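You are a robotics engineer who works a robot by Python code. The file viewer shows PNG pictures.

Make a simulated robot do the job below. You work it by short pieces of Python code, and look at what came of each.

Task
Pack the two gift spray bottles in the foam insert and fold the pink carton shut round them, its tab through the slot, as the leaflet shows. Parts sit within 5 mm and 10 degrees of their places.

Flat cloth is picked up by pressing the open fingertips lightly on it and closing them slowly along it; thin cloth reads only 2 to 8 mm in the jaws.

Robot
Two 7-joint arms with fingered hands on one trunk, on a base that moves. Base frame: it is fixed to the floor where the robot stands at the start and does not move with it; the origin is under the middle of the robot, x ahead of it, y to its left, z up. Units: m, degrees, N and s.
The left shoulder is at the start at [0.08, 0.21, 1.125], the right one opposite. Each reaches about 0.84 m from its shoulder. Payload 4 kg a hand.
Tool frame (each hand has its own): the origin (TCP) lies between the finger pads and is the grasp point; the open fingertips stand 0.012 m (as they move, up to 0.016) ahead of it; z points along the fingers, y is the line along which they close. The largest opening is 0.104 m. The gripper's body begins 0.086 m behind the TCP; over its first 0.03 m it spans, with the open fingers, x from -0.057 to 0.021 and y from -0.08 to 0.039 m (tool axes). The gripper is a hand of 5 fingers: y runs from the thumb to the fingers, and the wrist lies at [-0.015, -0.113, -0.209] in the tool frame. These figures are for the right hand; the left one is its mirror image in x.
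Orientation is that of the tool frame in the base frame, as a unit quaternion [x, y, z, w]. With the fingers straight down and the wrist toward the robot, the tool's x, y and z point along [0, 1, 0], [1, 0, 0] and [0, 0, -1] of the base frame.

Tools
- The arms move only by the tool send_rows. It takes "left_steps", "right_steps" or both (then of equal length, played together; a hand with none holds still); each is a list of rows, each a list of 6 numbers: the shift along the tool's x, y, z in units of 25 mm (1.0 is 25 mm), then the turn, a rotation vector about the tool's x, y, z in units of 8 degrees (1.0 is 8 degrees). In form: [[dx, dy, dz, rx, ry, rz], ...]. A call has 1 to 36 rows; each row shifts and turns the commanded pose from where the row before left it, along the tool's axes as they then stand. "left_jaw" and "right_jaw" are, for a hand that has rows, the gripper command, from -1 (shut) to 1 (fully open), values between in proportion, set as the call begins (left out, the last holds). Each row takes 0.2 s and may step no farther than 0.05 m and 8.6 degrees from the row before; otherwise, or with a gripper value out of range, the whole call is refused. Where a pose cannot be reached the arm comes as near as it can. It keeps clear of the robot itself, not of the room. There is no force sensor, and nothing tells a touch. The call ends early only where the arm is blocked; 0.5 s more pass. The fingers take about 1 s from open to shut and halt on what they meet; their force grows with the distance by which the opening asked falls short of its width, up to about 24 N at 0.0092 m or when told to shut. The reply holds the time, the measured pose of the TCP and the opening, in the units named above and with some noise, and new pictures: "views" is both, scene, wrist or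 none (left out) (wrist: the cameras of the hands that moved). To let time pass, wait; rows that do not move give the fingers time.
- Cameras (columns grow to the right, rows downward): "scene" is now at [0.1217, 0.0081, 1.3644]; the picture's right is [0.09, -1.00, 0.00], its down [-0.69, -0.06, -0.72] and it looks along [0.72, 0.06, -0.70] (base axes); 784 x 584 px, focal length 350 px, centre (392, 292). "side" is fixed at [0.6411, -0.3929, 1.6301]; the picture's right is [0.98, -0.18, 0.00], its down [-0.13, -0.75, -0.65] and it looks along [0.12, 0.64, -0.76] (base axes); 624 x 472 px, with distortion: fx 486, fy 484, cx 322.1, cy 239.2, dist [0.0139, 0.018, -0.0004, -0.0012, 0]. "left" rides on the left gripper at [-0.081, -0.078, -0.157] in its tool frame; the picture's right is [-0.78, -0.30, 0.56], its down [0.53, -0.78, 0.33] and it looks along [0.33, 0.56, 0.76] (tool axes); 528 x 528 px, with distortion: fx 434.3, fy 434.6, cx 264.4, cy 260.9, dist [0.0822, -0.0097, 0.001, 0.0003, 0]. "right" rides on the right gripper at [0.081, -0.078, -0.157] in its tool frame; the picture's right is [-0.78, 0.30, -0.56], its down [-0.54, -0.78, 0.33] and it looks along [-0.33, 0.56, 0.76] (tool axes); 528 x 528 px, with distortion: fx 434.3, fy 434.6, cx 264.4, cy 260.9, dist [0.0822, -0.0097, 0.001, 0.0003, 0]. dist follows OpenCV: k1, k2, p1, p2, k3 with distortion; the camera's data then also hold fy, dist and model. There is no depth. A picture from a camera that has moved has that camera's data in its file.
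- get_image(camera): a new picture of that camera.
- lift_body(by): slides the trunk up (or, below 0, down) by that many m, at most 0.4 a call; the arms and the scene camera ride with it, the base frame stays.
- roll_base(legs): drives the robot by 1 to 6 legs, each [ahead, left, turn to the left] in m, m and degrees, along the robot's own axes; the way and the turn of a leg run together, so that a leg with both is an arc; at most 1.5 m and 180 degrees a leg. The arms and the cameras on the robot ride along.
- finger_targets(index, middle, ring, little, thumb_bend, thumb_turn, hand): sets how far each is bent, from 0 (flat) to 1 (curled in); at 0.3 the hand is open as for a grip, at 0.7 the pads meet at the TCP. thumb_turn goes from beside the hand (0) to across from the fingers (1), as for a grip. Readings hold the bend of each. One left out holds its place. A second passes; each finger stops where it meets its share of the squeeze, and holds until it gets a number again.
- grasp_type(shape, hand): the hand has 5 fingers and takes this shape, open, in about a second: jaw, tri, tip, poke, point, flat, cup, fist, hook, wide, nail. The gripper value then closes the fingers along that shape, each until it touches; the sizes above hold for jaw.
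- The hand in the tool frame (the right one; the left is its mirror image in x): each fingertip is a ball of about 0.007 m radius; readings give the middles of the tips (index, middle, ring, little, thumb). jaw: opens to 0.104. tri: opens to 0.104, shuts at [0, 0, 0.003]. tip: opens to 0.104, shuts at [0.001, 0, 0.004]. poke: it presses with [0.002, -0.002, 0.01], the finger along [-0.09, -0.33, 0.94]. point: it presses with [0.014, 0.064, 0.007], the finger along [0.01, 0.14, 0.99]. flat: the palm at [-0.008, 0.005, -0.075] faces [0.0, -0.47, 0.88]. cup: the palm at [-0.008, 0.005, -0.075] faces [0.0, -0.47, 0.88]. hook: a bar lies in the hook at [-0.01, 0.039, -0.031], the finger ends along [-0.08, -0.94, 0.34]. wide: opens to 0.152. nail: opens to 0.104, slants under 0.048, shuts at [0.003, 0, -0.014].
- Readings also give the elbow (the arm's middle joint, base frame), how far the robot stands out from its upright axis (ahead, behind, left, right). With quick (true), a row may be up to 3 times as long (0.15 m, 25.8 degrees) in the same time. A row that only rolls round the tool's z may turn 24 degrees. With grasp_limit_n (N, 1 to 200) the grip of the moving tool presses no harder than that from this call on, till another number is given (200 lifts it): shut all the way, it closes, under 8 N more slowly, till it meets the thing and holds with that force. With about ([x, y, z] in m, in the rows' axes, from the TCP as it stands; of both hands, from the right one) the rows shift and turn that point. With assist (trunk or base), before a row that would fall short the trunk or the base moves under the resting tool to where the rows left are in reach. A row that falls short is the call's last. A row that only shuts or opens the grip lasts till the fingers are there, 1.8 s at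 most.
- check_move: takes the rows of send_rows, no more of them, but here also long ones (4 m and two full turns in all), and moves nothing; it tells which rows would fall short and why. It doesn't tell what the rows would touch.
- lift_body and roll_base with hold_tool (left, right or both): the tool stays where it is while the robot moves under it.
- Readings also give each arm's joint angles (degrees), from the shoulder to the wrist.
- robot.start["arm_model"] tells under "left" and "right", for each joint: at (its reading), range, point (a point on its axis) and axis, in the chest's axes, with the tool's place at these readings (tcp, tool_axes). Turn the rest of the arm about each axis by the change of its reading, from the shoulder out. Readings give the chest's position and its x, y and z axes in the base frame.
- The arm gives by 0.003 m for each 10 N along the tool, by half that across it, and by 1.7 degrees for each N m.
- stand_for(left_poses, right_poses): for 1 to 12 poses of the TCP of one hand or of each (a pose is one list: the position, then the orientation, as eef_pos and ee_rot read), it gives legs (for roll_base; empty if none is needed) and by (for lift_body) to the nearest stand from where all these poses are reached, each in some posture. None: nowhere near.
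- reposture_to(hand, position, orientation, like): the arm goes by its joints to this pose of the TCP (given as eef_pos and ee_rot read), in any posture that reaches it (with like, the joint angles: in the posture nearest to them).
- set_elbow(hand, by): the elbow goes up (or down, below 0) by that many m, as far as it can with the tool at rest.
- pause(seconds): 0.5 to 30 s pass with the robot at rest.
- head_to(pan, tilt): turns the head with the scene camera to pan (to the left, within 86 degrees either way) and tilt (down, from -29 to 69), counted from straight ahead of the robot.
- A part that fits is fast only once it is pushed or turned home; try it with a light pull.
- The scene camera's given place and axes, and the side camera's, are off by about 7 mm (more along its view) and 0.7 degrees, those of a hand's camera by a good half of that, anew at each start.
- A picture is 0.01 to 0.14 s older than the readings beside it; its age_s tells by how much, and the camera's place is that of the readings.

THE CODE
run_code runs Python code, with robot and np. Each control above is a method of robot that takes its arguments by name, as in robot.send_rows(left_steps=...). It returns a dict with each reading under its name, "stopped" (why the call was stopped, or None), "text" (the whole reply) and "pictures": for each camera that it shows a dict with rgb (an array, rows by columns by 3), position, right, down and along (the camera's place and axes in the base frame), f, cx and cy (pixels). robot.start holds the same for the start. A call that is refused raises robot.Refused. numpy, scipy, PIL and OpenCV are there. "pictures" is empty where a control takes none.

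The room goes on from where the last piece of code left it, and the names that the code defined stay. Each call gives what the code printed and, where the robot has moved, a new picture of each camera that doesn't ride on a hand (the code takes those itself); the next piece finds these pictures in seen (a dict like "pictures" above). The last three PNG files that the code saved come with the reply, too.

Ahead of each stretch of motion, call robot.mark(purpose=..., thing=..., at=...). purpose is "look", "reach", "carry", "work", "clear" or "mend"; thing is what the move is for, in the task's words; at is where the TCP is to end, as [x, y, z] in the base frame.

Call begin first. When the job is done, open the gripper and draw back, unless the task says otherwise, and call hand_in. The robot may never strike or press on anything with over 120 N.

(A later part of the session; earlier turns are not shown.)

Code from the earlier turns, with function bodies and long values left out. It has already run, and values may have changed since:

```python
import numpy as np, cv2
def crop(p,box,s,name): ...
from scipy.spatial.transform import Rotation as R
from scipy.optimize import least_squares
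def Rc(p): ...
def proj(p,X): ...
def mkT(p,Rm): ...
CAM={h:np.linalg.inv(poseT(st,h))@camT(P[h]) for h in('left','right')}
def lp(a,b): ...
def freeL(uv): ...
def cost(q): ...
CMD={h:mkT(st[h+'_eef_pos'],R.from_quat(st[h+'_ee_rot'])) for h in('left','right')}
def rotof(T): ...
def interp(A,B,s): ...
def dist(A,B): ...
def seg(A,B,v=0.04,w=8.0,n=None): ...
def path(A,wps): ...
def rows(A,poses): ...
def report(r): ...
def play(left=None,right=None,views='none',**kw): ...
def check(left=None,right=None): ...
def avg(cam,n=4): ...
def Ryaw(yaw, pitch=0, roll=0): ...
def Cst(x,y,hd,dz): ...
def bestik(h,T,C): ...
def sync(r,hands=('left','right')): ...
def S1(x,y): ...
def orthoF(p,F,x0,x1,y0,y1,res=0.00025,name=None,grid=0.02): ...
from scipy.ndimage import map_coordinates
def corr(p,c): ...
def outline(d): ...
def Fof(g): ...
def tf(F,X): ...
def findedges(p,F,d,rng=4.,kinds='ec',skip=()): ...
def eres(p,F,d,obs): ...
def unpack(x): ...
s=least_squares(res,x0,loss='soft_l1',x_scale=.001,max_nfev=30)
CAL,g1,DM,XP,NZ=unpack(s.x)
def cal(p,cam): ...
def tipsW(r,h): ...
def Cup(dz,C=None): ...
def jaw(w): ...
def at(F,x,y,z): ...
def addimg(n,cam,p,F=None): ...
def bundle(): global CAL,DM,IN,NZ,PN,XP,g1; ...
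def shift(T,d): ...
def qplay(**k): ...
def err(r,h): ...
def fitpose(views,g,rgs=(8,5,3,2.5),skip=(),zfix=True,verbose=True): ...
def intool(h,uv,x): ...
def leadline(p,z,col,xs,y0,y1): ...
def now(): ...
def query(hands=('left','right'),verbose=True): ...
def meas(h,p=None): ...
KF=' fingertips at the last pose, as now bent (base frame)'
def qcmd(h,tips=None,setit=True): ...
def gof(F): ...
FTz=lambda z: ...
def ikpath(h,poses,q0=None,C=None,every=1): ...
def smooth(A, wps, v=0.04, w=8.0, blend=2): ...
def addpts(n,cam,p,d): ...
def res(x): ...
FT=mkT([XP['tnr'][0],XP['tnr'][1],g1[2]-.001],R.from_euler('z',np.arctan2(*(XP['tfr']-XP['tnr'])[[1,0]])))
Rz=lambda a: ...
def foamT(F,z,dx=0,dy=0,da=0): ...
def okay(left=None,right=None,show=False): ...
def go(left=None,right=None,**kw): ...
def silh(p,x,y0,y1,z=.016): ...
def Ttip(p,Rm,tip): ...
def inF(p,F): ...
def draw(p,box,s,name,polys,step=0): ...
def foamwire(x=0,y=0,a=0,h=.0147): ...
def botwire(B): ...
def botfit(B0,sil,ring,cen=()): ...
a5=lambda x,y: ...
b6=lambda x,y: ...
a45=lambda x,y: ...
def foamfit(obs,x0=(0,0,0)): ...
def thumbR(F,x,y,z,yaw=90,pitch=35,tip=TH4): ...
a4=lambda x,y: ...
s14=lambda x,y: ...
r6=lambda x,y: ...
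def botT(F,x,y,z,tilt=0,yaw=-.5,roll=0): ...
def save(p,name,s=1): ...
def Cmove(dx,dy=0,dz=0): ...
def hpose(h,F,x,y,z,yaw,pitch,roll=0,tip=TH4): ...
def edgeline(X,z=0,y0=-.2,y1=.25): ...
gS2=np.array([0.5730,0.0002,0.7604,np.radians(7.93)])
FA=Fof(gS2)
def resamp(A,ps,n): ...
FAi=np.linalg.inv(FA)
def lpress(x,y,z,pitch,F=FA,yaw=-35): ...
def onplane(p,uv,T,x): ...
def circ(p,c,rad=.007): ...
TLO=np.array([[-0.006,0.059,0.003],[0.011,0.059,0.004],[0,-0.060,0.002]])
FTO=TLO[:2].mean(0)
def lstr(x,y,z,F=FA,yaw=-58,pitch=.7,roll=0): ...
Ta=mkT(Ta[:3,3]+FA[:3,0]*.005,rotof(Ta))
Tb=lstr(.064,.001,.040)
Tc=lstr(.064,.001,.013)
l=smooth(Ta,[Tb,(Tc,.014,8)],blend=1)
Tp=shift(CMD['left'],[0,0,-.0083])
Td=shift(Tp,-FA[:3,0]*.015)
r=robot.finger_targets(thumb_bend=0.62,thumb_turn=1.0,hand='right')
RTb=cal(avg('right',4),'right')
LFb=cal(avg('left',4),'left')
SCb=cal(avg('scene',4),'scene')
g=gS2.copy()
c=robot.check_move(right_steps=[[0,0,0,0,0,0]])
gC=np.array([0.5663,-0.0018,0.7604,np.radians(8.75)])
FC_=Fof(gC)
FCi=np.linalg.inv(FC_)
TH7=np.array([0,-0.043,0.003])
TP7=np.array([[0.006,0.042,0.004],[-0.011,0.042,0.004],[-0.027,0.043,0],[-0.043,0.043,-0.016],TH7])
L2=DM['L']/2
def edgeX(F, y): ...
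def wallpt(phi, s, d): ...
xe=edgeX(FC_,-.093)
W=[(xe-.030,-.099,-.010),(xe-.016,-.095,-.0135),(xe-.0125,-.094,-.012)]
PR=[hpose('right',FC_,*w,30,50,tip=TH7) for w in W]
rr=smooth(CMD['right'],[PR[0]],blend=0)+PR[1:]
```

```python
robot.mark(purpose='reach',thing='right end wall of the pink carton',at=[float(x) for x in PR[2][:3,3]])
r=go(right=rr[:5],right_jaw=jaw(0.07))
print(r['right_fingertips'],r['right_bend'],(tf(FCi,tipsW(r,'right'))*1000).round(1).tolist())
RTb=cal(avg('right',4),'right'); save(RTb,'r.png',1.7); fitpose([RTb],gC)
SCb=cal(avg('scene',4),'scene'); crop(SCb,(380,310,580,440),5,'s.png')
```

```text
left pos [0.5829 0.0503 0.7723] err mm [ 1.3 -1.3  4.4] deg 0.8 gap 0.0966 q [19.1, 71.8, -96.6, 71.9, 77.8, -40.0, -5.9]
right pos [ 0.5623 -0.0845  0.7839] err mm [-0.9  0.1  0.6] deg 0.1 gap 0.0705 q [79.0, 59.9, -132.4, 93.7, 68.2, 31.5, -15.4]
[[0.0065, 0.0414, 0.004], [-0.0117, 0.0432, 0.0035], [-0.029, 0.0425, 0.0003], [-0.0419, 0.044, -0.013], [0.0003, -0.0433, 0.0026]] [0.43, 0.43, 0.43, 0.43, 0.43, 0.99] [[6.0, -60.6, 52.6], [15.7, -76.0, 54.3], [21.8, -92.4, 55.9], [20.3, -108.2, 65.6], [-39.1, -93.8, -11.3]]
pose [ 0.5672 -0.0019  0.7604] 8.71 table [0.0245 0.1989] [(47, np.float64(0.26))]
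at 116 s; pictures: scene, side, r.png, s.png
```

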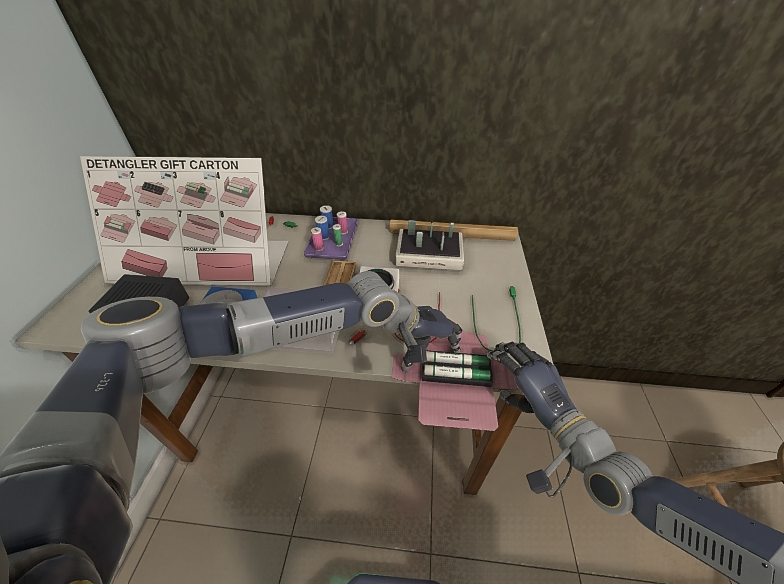

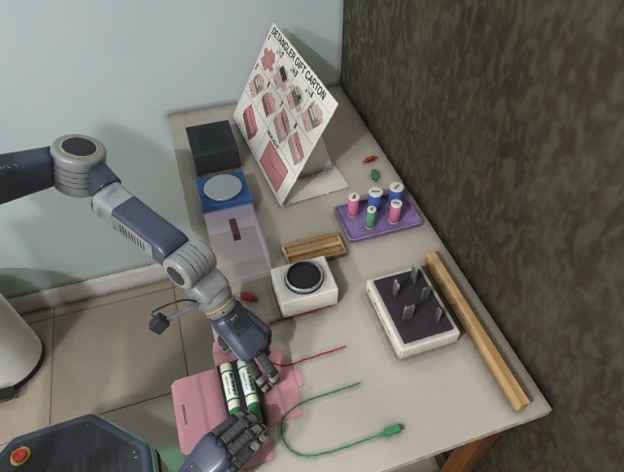

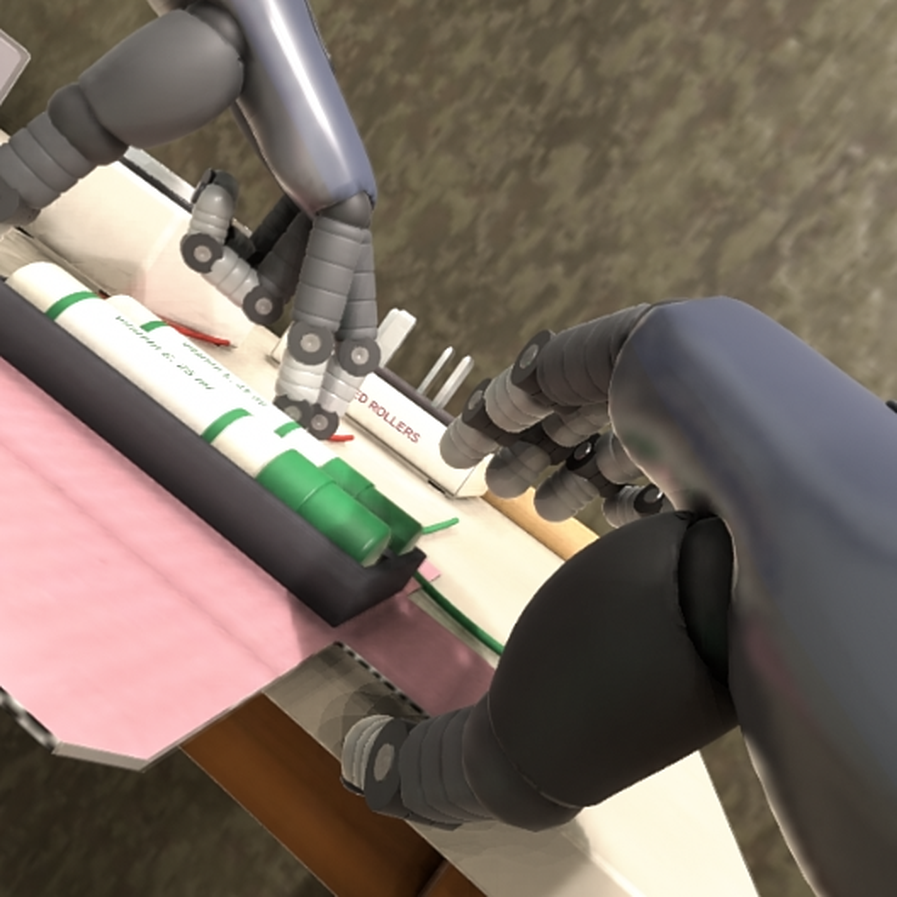

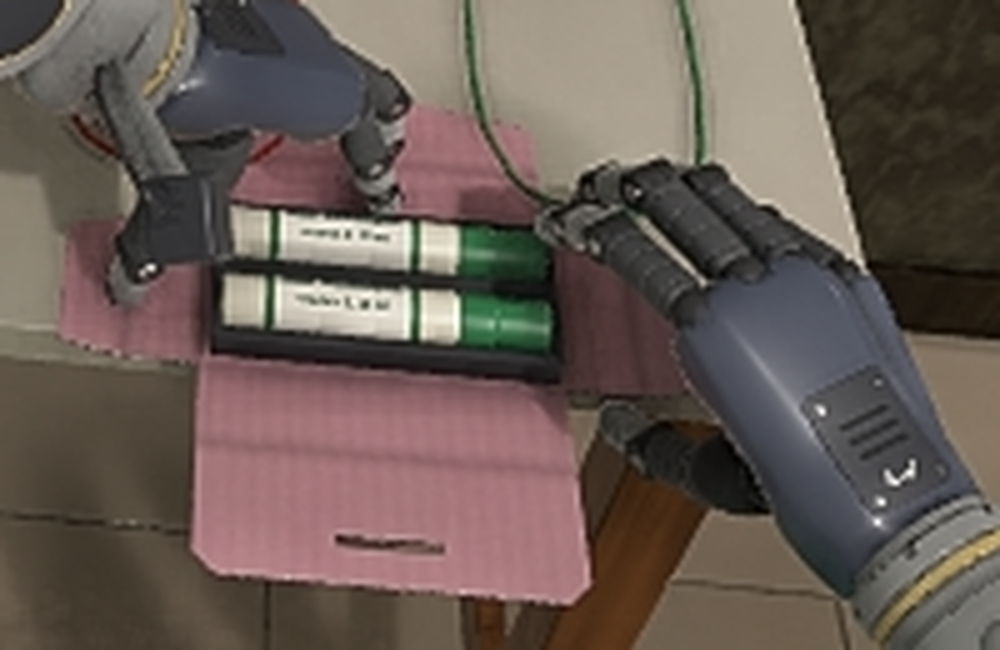

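```python
PR2=[shift(T,FC_[:3,0]*.002) for T in PR]
robot.mark(purpose='work',thing='fold the right end wall up',at=[float(x) for x in PR2[-1][:3,3]])
r=go(right=PR2[3:7])
print((tf(FCi,tipsW(r,'right'))*1000).round(1).tolist())
RTb=cal(avg('right',4),'right'); save(RTb,'r.png',1.7); LFb=cal(avg('left',4),'left'); save(LFb,'l.png',1.7)
SCb=cal(avg('scene',4),'scene'); crop(SCb,(380,310,580,440),5,'s.png')
```

```text
left pos [0.5839 0.0504 0.7719] err mm [ 2.3 -1.2  4. ] deg 0.5 gap 0.1011 q [19.0, 71.9, -96.6, 71.8, 77.7, -40.2, -5.5]
right pos [ 0.572  -0.0835  0.8042] err mm [-0.7  0.1 -1.1] deg 0.4 gap 0.0718 q [79.3, 61.1, -129.0, 96.3, 70.1, 27.6, -16.1]
[[15.9, -61.1, 72.7], [25.6, -76.5, 74.4], [31.8, -92.9, 75.9], [30.3, -108.7, 85.7], [-31.8, -95.8, 6.2]]
at 117 s; pictures: scene, side, r.png, l.png, s.png
```

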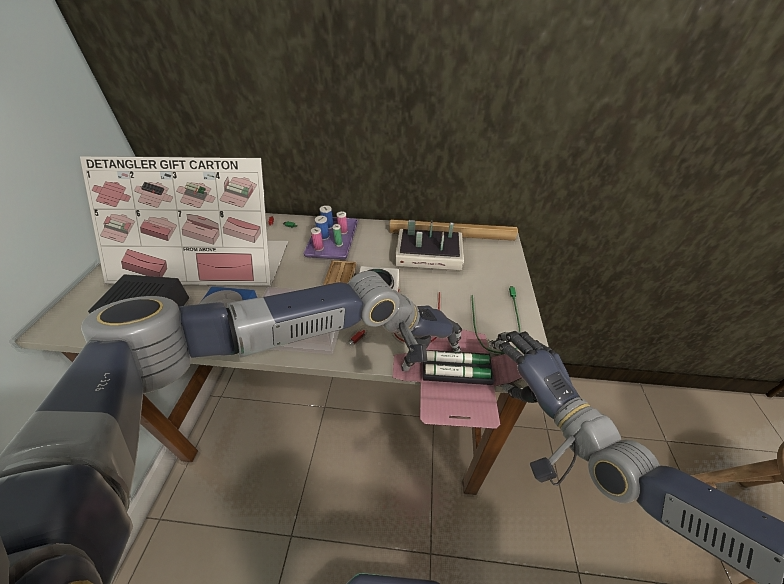

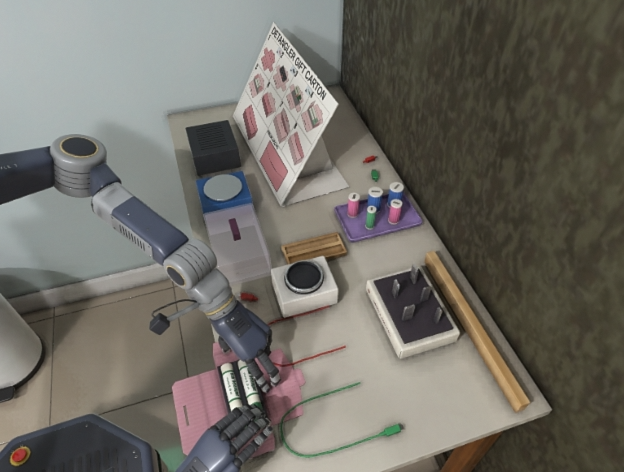

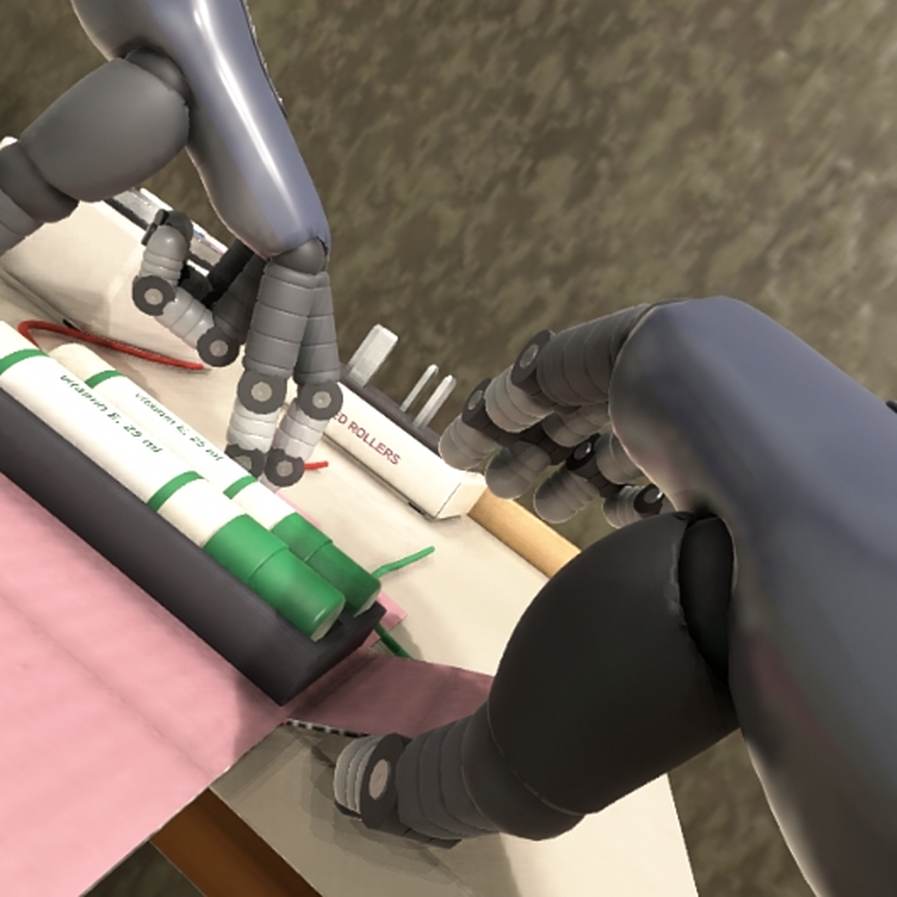

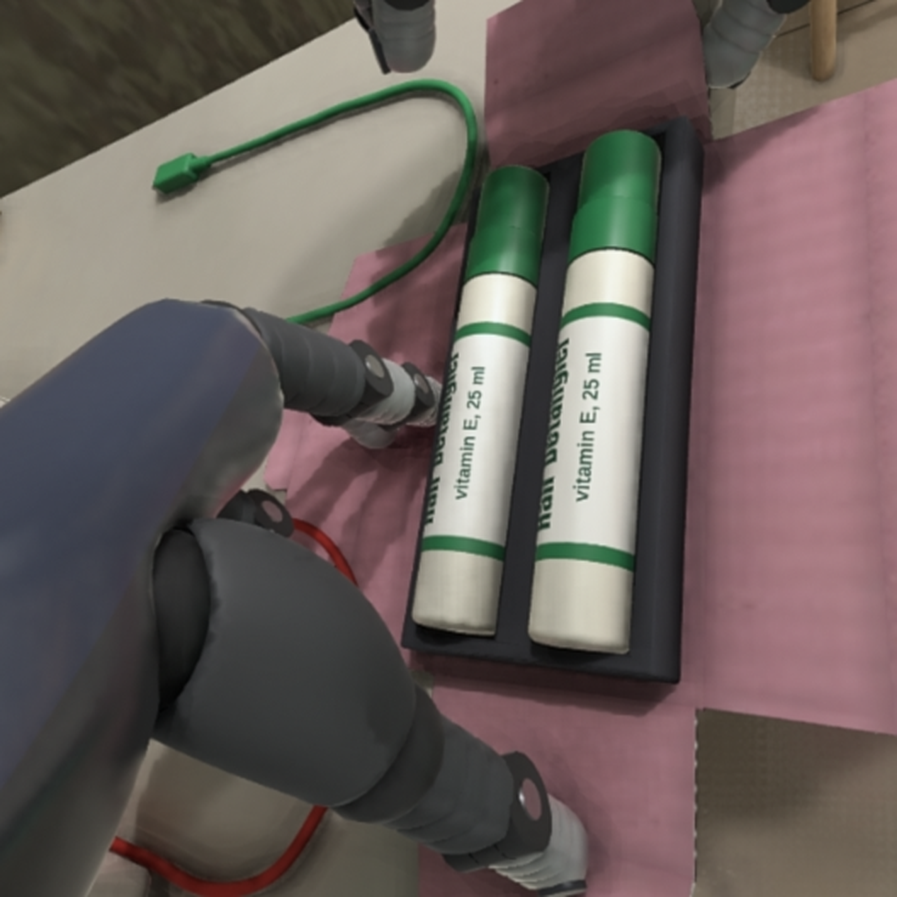

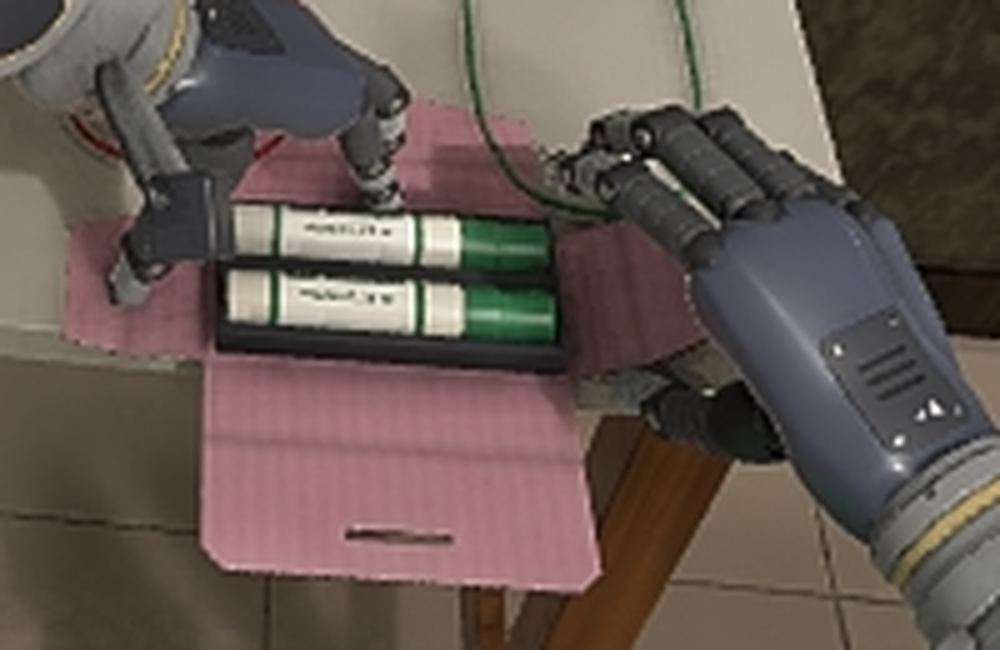

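```python
from matplotlib.path import Path as MPath
HN=['wR','dR','wL','dL','F','S','B','T','tab']
def panels(d=DM):
    W,L=d['W']/2,d['L']/2; xf=-W-d['Hf']; xs=xf-d['A']; xb=W+d['Hb']; xt=xb+d['B2']; we,wd=d['we'],d['wd']; ye=L+d['He']; yd=ye+d['Dl']; ch=d['ch']
    Pn={'base':(None,None,None,[(-W,-L),(W,-L),(W,L),(-W,L)]),
     'wR':('base',(0,-L),(-1,0),[(-we,-L),(-we,-ye),(we,-ye),(we,-L)]),
     'dR':('wR',(0,-ye),(-1,0),[(-we,-ye),(-wd,-yd),(wd,-yd),(we,-ye)]),
     'wL':('base',(0,L),(1,0),[(we,L),(we,ye),(-we,ye),(-we,L)]),
     'dL':('wL',(0,ye),(1,0),[(we,ye),(wd,yd),(-wd,yd),(-we,ye)]),
     'F':('base',(-W,0),(0,1),[(-W,L),(xf,L),(xf,-L),(-W,-L)]),
     'S':('F',(xf,0),(0,1),[(xf,L),(xs+ch,L),(xs,L-ch),(xs,-L+ch),(xs+ch,-L),(xf,-L)]),
     'B':('base',(W,0),(0,-1),[(W,-L),(xb,-L),(xb,L),(W,L)]),
     'T':('B',(xb,0),(0,-1),[(xb,-L),(xb+d['B1'],-L),(xt,-d['w1']),(xt,d['w1']),(xb+d['B1'],L),(xb,L)]),
     'tab':('T',(xt,0),(0,-1),[(xt,-d['w2']),(xt+d['Tl']-.004,-d['w2']),(xt+d['Tl'],-d['w2']+.004),(xt+d['Tl'],d['w2']-.004),(xt+d['Tl']-.004,d['w2']),(xt,d['w2'])])}
    return Pn
PNL=panels(); HZ=[-0.0005]
ST=dict(x=.5663,y=-.0018,z=.7604,yaw=8.75,rx=0.,ry=0.,**{k:0. for k in HN})
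def baseT(s): return mkT([s['x'],s['y'],s['z']],R.from_euler('ZYX',[s['yaw'],s['ry'],s['rx']],degrees=True))
def ptf(s):
    Ts={'base':baseT(s)}
    for k in HN:
        par,o,a,_=PNL[k]; o=np.array([o[0],o[1],HZ[0]]); Rm=R.from_rotvec(np.array([a[0],a[1],0])*np.radians(s[k])).as_matrix(); Hh=np.eye(4); Hh[:3,:3]=Rm; Hh[:3,3]=o-Rm@o
        Ts[k]=Ts[par]@Hh
    return Ts
def P3(pl,z=0): pl=np.atleast_2d(np.array(pl,float)); return np.c_[pl,np.full(len(pl),z)]
def slotpoly(d=DM):
    xs=-d['W']/2-d['Hf']-d['sx']; a,b=d['sw']/2,d['sl']/2; return [(xs-a,b),(xs-a,-b),(xs+a,-b),(xs+a,b)]
FO=[0.001,-0.0007,-.5]
def wire(s,foam=True):
    Ts=ptf(s); out=[(tf(Ts[k],P3(PNL[k][3]+PNL[k][3][:1])),(0,90,255)) for k in PNL]
    sp=slotpoly(); out.append((tf(Ts['S'],P3(sp+sp[:1])),(0,160,0)))
    if foam: out+=[(tf(Ts['base'],X),c) for X,c in foamwire(*FO)[:2]]
    return out
def hidden(s,Ts,o,X,own):
    hid=np.zeros(len(X),bool)
    for k in PNL:
        Ti=np.linalg.inv(Ts[k]); a=tf(Ti,o)[0]; b=tf(Ti,X); 
        with np.errstate(all='ignore'): t=a[2]/(a[2]-b[:,2])
        q=a[:2]+t[:,None]*(b[:,:2]-a[:2]); ok=(t>0)&((1-t)*np.linalg.norm(b-a,axis=1)>.003)
        hid|=ok&MPath(np.array(PNL[k][3])).contains_points(np.nan_to_num(q))
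    Ti=np.linalg.inv(Ts['base']); a=tf(Ti,o)[0]; b=tf(Ti,X)
    for lo,hi in(([-.033,-.069,0.0005],[.033,.069,.0155]),([-.027,-.064,.01],[.028,.064,.026])):
        with np.errstate(all='ignore'): t1=(np.array(lo)-a)/(b-a); t2=(np.array(hi)-a)/(b-a)
        tn=np.minimum(t1,t2).max(1); tx=np.maximum(t1,t2).min(1); hid|=(tn<tx)&(tn<1)
    return hid
def edgeobs(p,s,rg,only=None,step=.003):
    rgb=p['rgb'].astype(float); ch=(rgb[...,0]-rgb[...,1])/(rgb.sum(2)+1)*3; lum=np.log(rgb.mean(2)+5); Ts=ptf(s); out=[]
    for k in PNL:
        if k=='base' or (only and k not in only): continue
        pl=np.array(PNL[k][3]); E=[(pl[i],pl[i+1],'e') for i in range(len(pl)-1)]+[(pl[-1],pl[0],'c')]
        if k=='S': sp=np.array(slotpoly()); 
        for a,b,kind in E:
            Ls=np.linalg.norm(b-a)
            if Ls<.006: continue
            if kind=='c' and abs(s[k])<35: continue
            ss=np.arange(.0025,Ls-.0024,step)/Ls; X0=P3(a+ss[:,None]*(b-a),-.0005)
            if kind=='e':
                keep=np.ones(len(X0),bool)
                for c in HN:
                    if PNL[c][0]==k:
                        cp=np.array(PNL[c][3]); u=cp[0]-cp[-1]; w=X0[:,:2]-cp[-1]; tt=w@u/(u@u); keep&=~((np.linalg.norm(w-tt[:,None]*u,axis=1)<1e-4)&(tt>-.05)&(tt<1.05))
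                X0=X0[keep]
            if not len(X0): continue
            X=tf(Ts[k],X0); hid=hidden(s,Ts,np.array(p['position']),X,k)
            tdir=P3([(b-a)/Ls])[0]; nin=np.array([-tdir[1],tdir[0],0]); nin*=np.sign(nin[:2]@(pl.mean(0)-a))
            U=proj(p,X); U2=proj(p,tf(Ts[k],X0+tdir*.001)); U3=proj(p,tf(Ts[k],X0+nin*.001))
            for j in np.where(~hid)[0]:
                t=U2[j]-U[j]; t/=np.linalg.norm(t); n=np.array([-t[1],t[0]]); n*=-np.sign(n@(U3[j]-U[j]))
                o=np.arange(-rg-2,rg+2.01,.25); q=U[j]+o[:,None]*n
                if q.min()<1 or q[:,0].max()>rgb.shape[1]-2 or q[:,1].max()>rgb.shape[0]-2: continue
                g=lambda im:np.mean([map_coordinates(im,[q[:,1]+i*t[1],q[:,0]+i*t[0]],order=1) for i in(-1,0,1)],0)
                c=g(ch); l=g(lum); w=6; ci,co=c[:-2*w],c[2*w:]; li,lo=l[:-2*w],l[2*w:]; oo=o[w:-w]
                pin=(ci>.2)&(ci<.6); pout=(co>.2)&(co<.6)
                sc=np.where(pin,np.maximum((ci-co)*(co<.2),0)+np.where(pout,.6*np.abs(li-lo),0),0)
                if kind=='c': sc=np.maximum(sc,np.where(pout,np.maximum((co-ci)*(ci<.2),0),0))
                sc=sc*np.exp(-.5*(oo/(1.3*rg))**2); i=sc.argmax()
                if sc[i]<.085 or i==0 or i==len(sc)-1: continue
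                lo_,hi_=max(0,i-6),min(len(sc),i+7); ww=np.maximum(sc[lo_:hi_]-.7*sc[i],0); off=(ww*oo[lo_:hi_]).sum()/ww.sum()
                out.append((k,X0[j],U[j]+off*n,n))
    return out
def cres(p,Ts,ob):
    X=np.array([Ts[k][:3,:3]@x+Ts[k][:3,3] for k,x,_,_ in ob]); return ((proj(p,X)-np.array([o[2] for o in ob]))*np.array([o[3] for o in ob])).sum(1)
SG=dict(x=.004,y=.004,z=.002,yaw=2,rx=2,ry=3,**{k:15 for k in HN})
def cfit(views,s,free,rgs=(7,5,3,2.5),only=None,verbose=True,tilt=False):
    s=dict(s); s0=dict(s); free=free.split(); sg=np.array([SG[k] for k in free]); x0=np.array([s[k] for k in free])
    def mk(x):
        t=dict(s); t.update(zip(free,x0+x*sg))
        if tilt: t['z']=.7604+.0352*abs(np.radians(t['ry']))+.071*abs(np.radians(t['rx']))
        return t
    x=np.zeros(len(free))
    for rg in rgs:
        obs=[(p,edgeobs(p,mk(x),rg*(1 if p['rgb'].shape[0]==528 else .6),only)) for p in views]; obs=[o for o in obs if len(o[1])>2]
        def f(x):
            Ts=ptf(mk(x)); return np.concatenate([cres(p,Ts,ob) for p,ob in obs]+[x*.5])
        so=least_squares(f,x,loss='cauchy',f_scale=.6); x=so.x
    t={k:float(v) for k,v in mk(x).items()}
    if verbose:
        sd=np.sqrt(np.diag(np.linalg.pinv(so.jac.T@so.jac)))*sg
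        print(' '.join('%s=%.4f'%(k,t[k]) if k in'xyz' else '%s=%.1f(%.1f)'%(k,t[k],e) for k,e in zip(free,sd)),[(len(ob),round(float(np.median(np.abs(cres(p,ptf(t),ob)))),2)) for p,ob in obs])
    return t
def show(p,s,name,size=950,pad=.012,extra=(),foam=True):
    U=proj(p,np.concatenate([w[0] for w in wire(s)])); m=12 if p['rgb'].shape[0]!=528 else 25
    x0,y0=np.maximum(U.min(0)-m,0).astype(int); x1,y1=np.minimum(U.max(0)+m,p['rgb'].shape[1::-1]).astype(int)
    draw(p,(x0,y0,x1,y1),size/max(x1-x0,y1-y0),name,wire(s,foam)+list(extra))
s=dict(ST,wR=33.,ry=2.,yaw=9.5)
for v in([RTb],[LFb],[SCb],[RTb,LFb,SCb]): s1=cfit(v,s,'x y yaw ry wR dR F B wL',tilt=True)
show(RTb,s1,'r.png'); show(LFb,s1,'l.png'); show(SCb,s1,'s.png')
```

```text
Traceback (most recent call last):
  File "code90", line 2, in <module>
    from matplotlib.path import Path as MPath
ModuleNotFoundError: No module named 'matplotlib'
at 117 s; pictures: none, as the robot has not moved
```

```python
def inpoly(pl,q):
    pl=np.array(pl); e=np.roll(pl,-1,0)-pl; w=q[:,None,:]-pl[None]; c=e[None,:,0]*w[...,1]-e[None,:,1]*w[...,0]
    return (c>=0).all(1)|(c<=0).all(1)
HN=['wR','dR','wL','dL','F','S','B','T','tab']
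def panels(d=DM):
    W,L=d['W']/2,d['L']/2; xf=-W-d['Hf']; xs=xf-d['A']; xb=W+d['Hb']; xt=xb+d['B2']; we,wd=d['we'],d['wd']; ye=L+d['He']; yd=ye+d['Dl']; ch=d['ch']
    Pn={'base':(None,None,None,[(-W,-L),(W,-L),(W,L),(-W,L)]),
     'wR':('base',(0,-L),(-1,0),[(-we,-L),(-we,-ye),(we,-ye),(we,-L)]),
     'dR':('wR',(0,-ye),(-1,0),[(-we,-ye),(-wd,-yd),(wd,-yd),(we,-ye)]),
     'wL':('base',(0,L),(1,0),[(we,L),(we,ye),(-we,ye),(-we,L)]),
     'dL':('wL',(0,ye),(1,0),[(we,ye),(wd,yd),(-wd,yd),(-we,ye)]),
     'F':('base',(-W,0),(0,1),[(-W,L),(xf,L),(xf,-L),(-W,-L)]),
     'S':('F',(xf,0),(0,1),[(xf,L),(xs+ch,L),(xs,L-ch),(xs,-L+ch),(xs+ch,-L),(xf,-L)]),
     'B':('base',(W,0),(0,-1),[(W,-L),(xb,-L),(xb,L),(W,L)]),
     'T':('B',(xb,0),(0,-1),[(xb,-L),(xb+d['B1'],-L),(xt,-d['w1']),(xt,d['w1']),(xb+d['B1'],L),(xb,L)]),
     'tab':('T',(xt,0),(0,-1),[(xt,-d['w2']),(xt+d['Tl']-.004,-d['w2']),(xt+d['Tl'],-d['w2']+.004),(xt+d['Tl'],d['w2']-.004),(xt+d['Tl']-.004,d['w2']),(xt,d['w2'])])}
    return Pn
PNL=panels(); HZ=[-0.0005]
ST=dict(x=.5663,y=-.0018,z=.7604,yaw=8.75,rx=0.,ry=0.,**{k:0. for k in HN})
def baseT(s): return mkT([s['x'],s['y'],s['z']],R.from_euler('ZYX',[s['yaw'],s['ry'],s['rx']],degrees=True))
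def ptf(s):
    Ts={'base':baseT(s)}
    for k in HN:
        par,o,a,_=PNL[k]; o=np.array([o[0],o[1],HZ[0]]); Rm=R.from_rotvec(np.array([a[0],a[1],0])*np.radians(s[k])).as_matrix(); Hh=np.eye(4); Hh[:3,:3]=Rm; Hh[:3,3]=o-Rm@o
        Ts[k]=Ts[par]@Hh
    return Ts
def P3(pl,z=0): pl=np.atleast_2d(np.array(pl,float)); return np.c_[pl,np.full(len(pl),z)]
def slotpoly(d=DM):
    xs=-d['W']/2-d['Hf']-d['sx']; a,b=d['sw']/2,d['sl']/2; return [(xs-a,b),(xs-a,-b),(xs+a,-b),(xs+a,b)]
FO=[0.001,-0.0007,-.5]
def wire(s,foam=True):
    Ts=ptf(s); out=[(tf(Ts[k],P3(PNL[k][3]+PNL[k][3][:1])),(0,90,255)) for k in PNL]
    sp=slotpoly(); out.append((tf(Ts['S'],P3(sp+sp[:1])),(0,160,0)))
    if foam: out+=[(tf(Ts['base'],X),c) for X,c in foamwire(*FO)[:2]]
    return out
def hidden(s,Ts,o,X,own):
    hid=np.zeros(len(X),bool)
    for k in PNL:
        Ti=np.linalg.inv(Ts[k]); a=tf(Ti,o)[0]; b=tf(Ti,X)
        with np.errstate(all='ignore'): t=a[2]/(a[2]-b[:,2])
        q=a[:2]+t[:,None]*(b[:,:2]-a[:2]); ok=(t>0)&((1-t)*np.linalg.norm(b-a,axis=1)>.003)
        if k!=own: hid|=ok&inpoly(PNL[k][3],np.nan_to_num(q))
    Ti=np.linalg.inv(Ts['base']); a=tf(Ti,o)[0]; b=tf(Ti,X)
    for lo,hi in(([-.033,-.069,0.0005],[.033,.069,.0155]),([-.027,-.064,.01],[.028,.064,.026])):
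        with np.errstate(all='ignore'): t1=(np.array(lo)-a)/(b-a); t2=(np.array(hi)-a)/(b-a)
        tn=np.minimum(t1,t2).max(1); tx=np.maximum(t1,t2).min(1); hid|=(tn<tx)&(tn<1)
    return hid
def edgeobs(p,s,rg,only=None,step=.003):
    rgb=p['rgb'].astype(float); ch=(rgb[...,0]-rgb[...,1])/(rgb.sum(2)+1)*3; lum=np.log(rgb.mean(2)+5); Ts=ptf(s); out=[]
    for k in PNL:
        if k=='base' or (only and k not in only): continue
        pl=np.array(PNL[k][3]); E=[(pl[i],pl[i+1],'e') for i in range(len(pl)-1)]+[(pl[-1],pl[0],'c')]
        for a,b,kind in E:
            Ls=np.linalg.norm(b-a)
            if Ls<.006: continue
            if kind=='c' and abs(s[k])<35: continue
            ss=np.arange(.0025,Ls-.0024,step)/Ls; X0=P3(a+ss[:,None]*(b-a),-.0005)
            if kind=='e':
                keep=np.ones(len(X0),bool)
                for c in HN:
                    if PNL[c][0]==k:
                        cp=np.array(PNL[c][3]); u=cp[0]-cp[-1]; w=X0[:,:2]-cp[-1]; tt=w@u/(u@u); keep&=~((np.linalg.norm(w-tt[:,None]*u,axis=1)<1e-4)&(tt>-.05)&(tt<1.05))
                X0=X0[keep]
            if not len(X0): continue
            X=tf(Ts[k],X0); hid=hidden(s,Ts,np.array(p['position']),X,k)
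            tdir=P3([(b-a)/Ls])[0]; nin=np.array([-tdir[1],tdir[0],0]); nin*=np.sign(nin[:2]@(pl.mean(0)-a))
            U=proj(p,X); U2=proj(p,tf(Ts[k],X0+tdir*.001)); U3=proj(p,tf(Ts[k],X0+nin*.001))
            for j in np.where(~hid)[0]:
                t=U2[j]-U[j]; t/=np.linalg.norm(t); n=np.array([-t[1],t[0]]); n*=-np.sign(n@(U3[j]-U[j]))
                o=np.arange(-rg-2,rg+2.01,.25); q=U[j]+o[:,None]*n
                if q.min()<1 or q[:,0].max()>rgb.shape[1]-2 or q[:,1].max()>rgb.shape[0]-2: continue
                g=lambda im:np.mean([map_coordinates(im,[q[:,1]+i*t[1],q[:,0]+i*t[0]],order=1) for i in(-1,0,1)],0)
                c=g(ch); l=g(lum); w=6; ci,co=c[:-2*w],c[2*w:]; li,lo=l[:-2*w],l[2*w:]; oo=o[w:-w]
                pin=(ci>.2)&(ci<.6); pout=(co>.2)&(co<.6)
                sc=np.where(pin,np.maximum((ci-co)*(co<.2),0)+np.where(pout,.6*np.abs(li-lo),0),0)
                if kind=='c': sc=np.maximum(sc,np.where(pout,np.maximum((co-ci)*(ci<.2),0),0))
                sc=sc*np.exp(-.5*(oo/(1.3*rg))**2); i=sc.argmax()
                if sc[i]<.085 or i==0 or i==len(sc)-1: continue
                lo_,hi_=max(0,i-6),min(len(sc),i+7); ww=np.maximum(sc[lo_:hi_]-.7*sc[i],0); off=(ww*oo[lo_:hi_]).sum()/ww.sum()
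                out.append((k,X0[j],U[j]+off*n,n))
    return out
def cres(p,Ts,ob):
    X=np.array([Ts[k][:3,:3]@x+Ts[k][:3,3] for k,x,_,_ in ob]); return ((proj(p,X)-np.array([o[2] for o in ob]))*np.array([o[3] for o in ob])).sum(1)
SG=dict(x=.004,y=.004,z=.002,yaw=2,rx=2,ry=3,**{k:15 for k in HN})
def cfit(views,s,free,rgs=(7,5,3,2.5),only=None,verbose=True,tilt=False):
    s=dict(s); free=free.split(); sg=np.array([SG[k] for k in free]); x0=np.array([s[k] for k in free])
    def mk(x):
        t=dict(s); t.update(zip(free,x0+x*sg))
        if tilt: t['z']=.7604+.0352*abs(np.radians(t['ry']))+.071*abs(np.radians(t['rx']))
        return t
    x=np.zeros(len(free))
    for rg in rgs:
        obs=[(p,edgeobs(p,mk(x),rg*(1 if p['rgb'].shape[0]==528 else .6),only)) for p in views]; obs=[o for o in obs if len(o[1])>2]
        def f(x):
            Ts=ptf(mk(x)); return np.concatenate([cres(p,Ts,ob) for p,ob in obs]+[x*.5])
        so=least_squares(f,x,loss='cauchy',f_scale=.6); x=so.x
    t={k:float(v) for k,v in mk(x).items()}
    if verbose:
        sd=np.sqrt(np.diag(np.linalg.pinv(so.jac.T@so.jac)))*sg
        print(' '.join('%s=%.4f'%(k,t[k]) if k in('x','y','z') else '%s=%.1f(%.1f)'%(k,t[k],e) for k,e in zip(free,sd)),[(len(ob),round(float(np.median(np.abs(cres(p,ptf(t),ob)))),2)) for p,ob in obs])
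    return t
def show(p,s,name,size=950,extra=(),foam=True):
    U=proj(p,np.concatenate([w[0] for w in wire(s)])); m=12 if p['rgb'].shape[0]!=528 else 25
    x0,y0=np.maximum(U.min(0)-m,0).astype(int); x1,y1=np.minimum(U.max(0)+m,p['rgb'].shape[1::-1]).astype(int)
    draw(p,(x0,y0,x1,y1),size/max(x1-x0,y1-y0),name,wire(s,foam)+list(extra))
s=dict(ST,wR=33.,ry=2.,yaw=9.5)
for v in([RTb],[LFb],[SCb],[RTb,LFb,SCb]): s1=cfit(v,s,'x y yaw ry wR dR F B wL',tilt=True)
show(RTb,s1,'r.png'); show(LFb,s1,'l.png'); show(SCb,s1,'s.png')
```

```text
x=0.5627 y=-0.0060 yaw=15.1(0.3) ry=3.6(0.5) wR=25.6(1.1) dR=3.4(3.4) F=131.0(0.6) B=1.7(28.1) wL=0.0(30.0) [(60, 0.39)]
x=0.5693 y=-0.0026 yaw=9.8(0.1) ry=1.1(0.4) wR=30.8(1.8) dR=-2.3(4.1) F=0.9(1.5) B=2.0(0.5) wL=1.1(0.7) [(93, 0.19)]
x=0.5706 y=-0.0032 yaw=10.1(0.2) ry=-0.5(1.2) wR=24.7(4.5) dR=32.2(6.2) F=1.3(1.6) B=-1.9(2.7) wL=-1.0(2.4) [(204, 0.13)]
x=0.5699 y=-0.0033 yaw=10.0(0.1) ry=0.6(0.2) wR=29.0(0.5) dR=0.0(1.8) F=0.3(0.6) B=0.9(0.3) wL=1.3(0.6) [(60, 0.38), (88, 0.31), (203, 0.16)]
at 117 s; pictures: r.png, l.png, s.png
```

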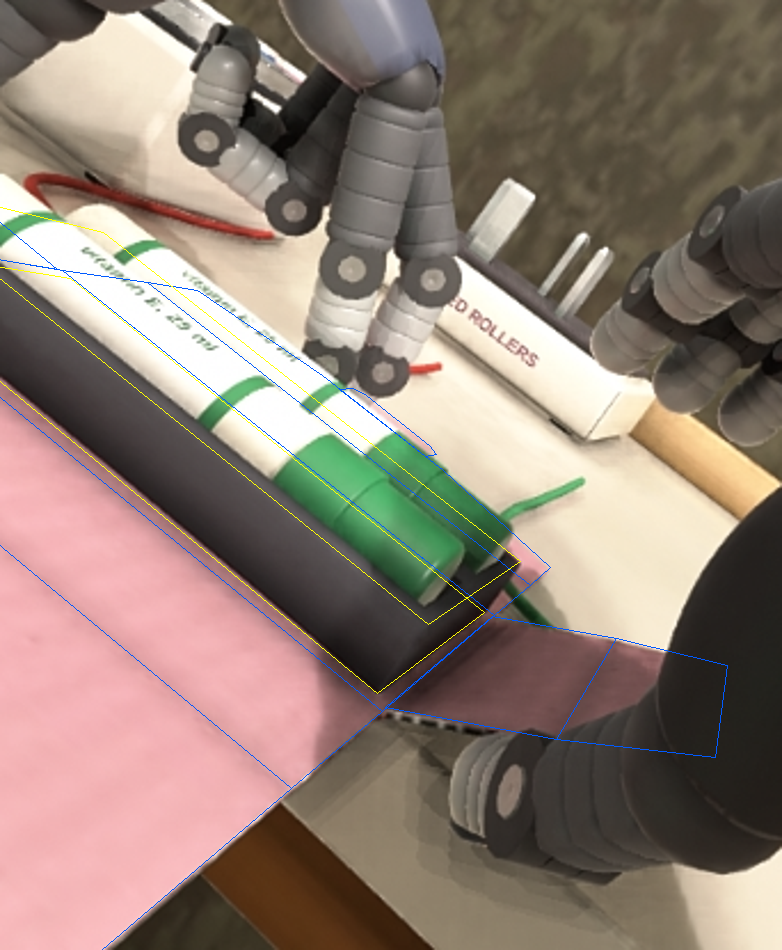

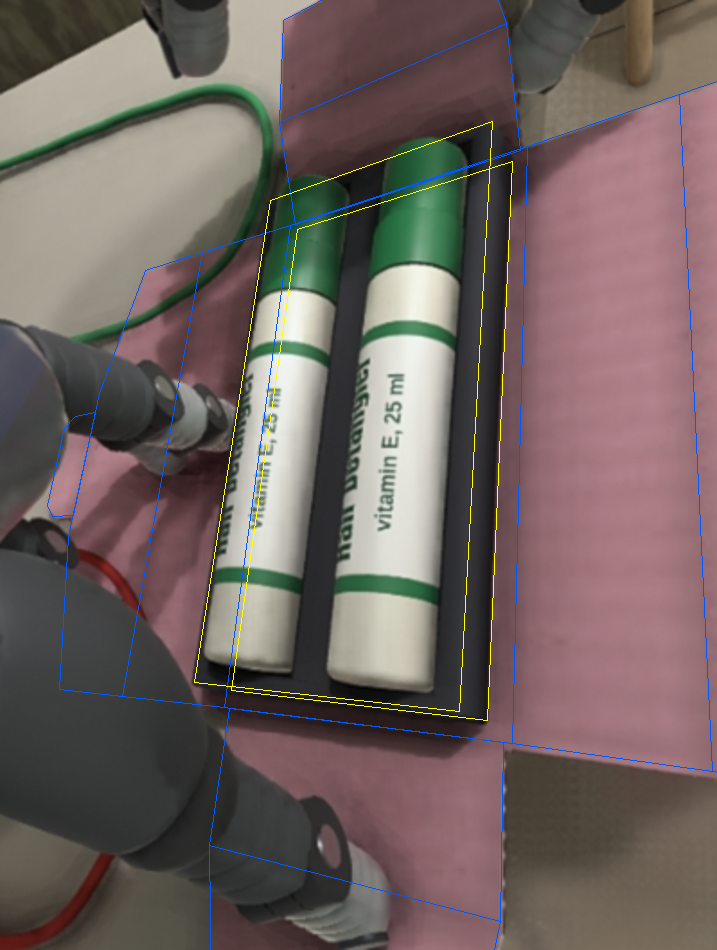

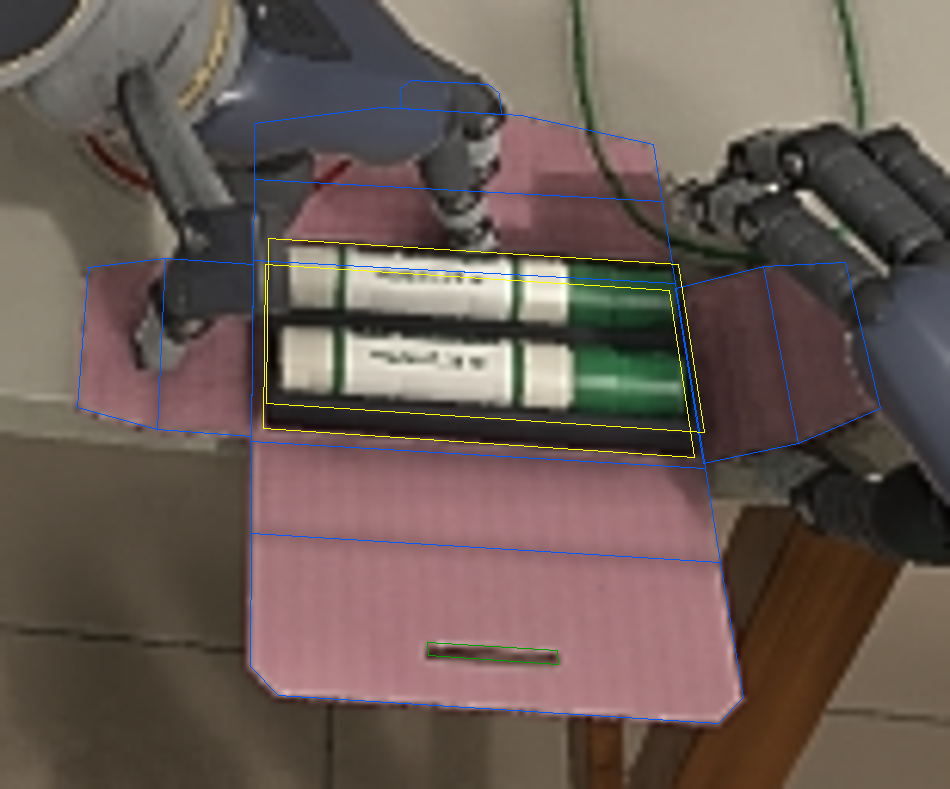

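```python
ST=dict(s1,dR=0,F=0,B=0,wL=0)
def flatF(s): return mkT([s['x'],s['y'],.7604],R.from_euler('z',s['yaw'],degrees=True))
F1=flatF(ST); F1i=np.linalg.inv(F1)
tc=tf(F1i@CMD['right'],TH7)[0]; ta=tf(F1i,tipsW(r,'right'))[4]; print('cmd',tc*1000,'act',ta*1000,'edge',edgeX(F1,-.093))
RR=rotof(CMD['right'])
def rth(F,x,y,z,Rm=None,tip=TH7): return Ttip(at(F,x,y,z),RR if Rm is None else Rm,tip)
x0=tc[0]-.001
W=[(x0,)+wallpt(a,s_,.0075) for a,s_ in((50,.0225),(60,.0215),(70,.0205))]
W+=[(x0+.001,-.093,.0175),(x0+.006,-.098,.018),(x0+.016,-.098,.019)]
print((np.array(W)*1000).round(1))
rr=[rth(F1,*w) for w in W]
r=go(right=rr)
print((tf(F1i,tipsW(r,'right'))*1000).round(1).tolist())
def look(n=4,cams=('right','left','scene')): return [cal(avg(c,n),c) for c in cams]
V=look()
for a in(35,45,55): s1=cfit(V,dict(ST,wR=a),'x y yaw wR dR',tilt=True)
show(V[0],s1,'r.png'); show(V[1],s1,'l.png'); show(V[2],s1,'s.png')
```

```text
cmd [-33.3678 -91.7447  10.0665] act [-37.1665 -92.9655   6.1711] edge -0.030436230911915205
[[-34.4 -91.5  12.4]
 [-34.4 -88.5  14.9]
 [-34.4 -85.3  16.7]
 [-33.4 -93.   17.5]
 [-28.4 -98.   18. ]
 [-18.4 -98.   19. ]]
left pos [0.5851 0.0512 0.7709] err mm [ 3.5 -0.4  3. ] deg 0.7 gap 0.0987 q [19.0, 71.8, -96.6, 71.8, 77.7, -40.0, -5.7]
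right pos [ 0.589  -0.0879  0.8154] err mm [ 0.4 -0.8  1.1] deg 0.3 gap 0.0696 q [77.4, 62.7, -126.2, 95.3, 70.1, 26.4, -13.6]
[[27.1, -66.6, 84.0], [36.6, -82.2, 85.7], [42.4, -98.7, 87.3], [40.5, -114.4, 97.0], [-17.8, -99.0, 21.1]]
x=0.5698 y=-0.0027 yaw=9.9(0.1) wR=51.7(0.5) dR=-1.6(1.1) [(89, 0.9), (87, 0.97), (217, 0.18)]
x=0.5698 y=-0.0027 yaw=9.9(0.1) wR=51.7(0.5) dR=-1.6(1.1) [(89, 0.9), (87, 0.97), (217, 0.18)]
x=0.5698 y=-0.0027 yaw=9.9(0.1) wR=51.7(0.5) dR=-1.6(1.1) [(89, 0.9), (87, 0.96), (217, 0.18)]
at 119 s; pictures: scene, side, r.png, l.png, s.png
```

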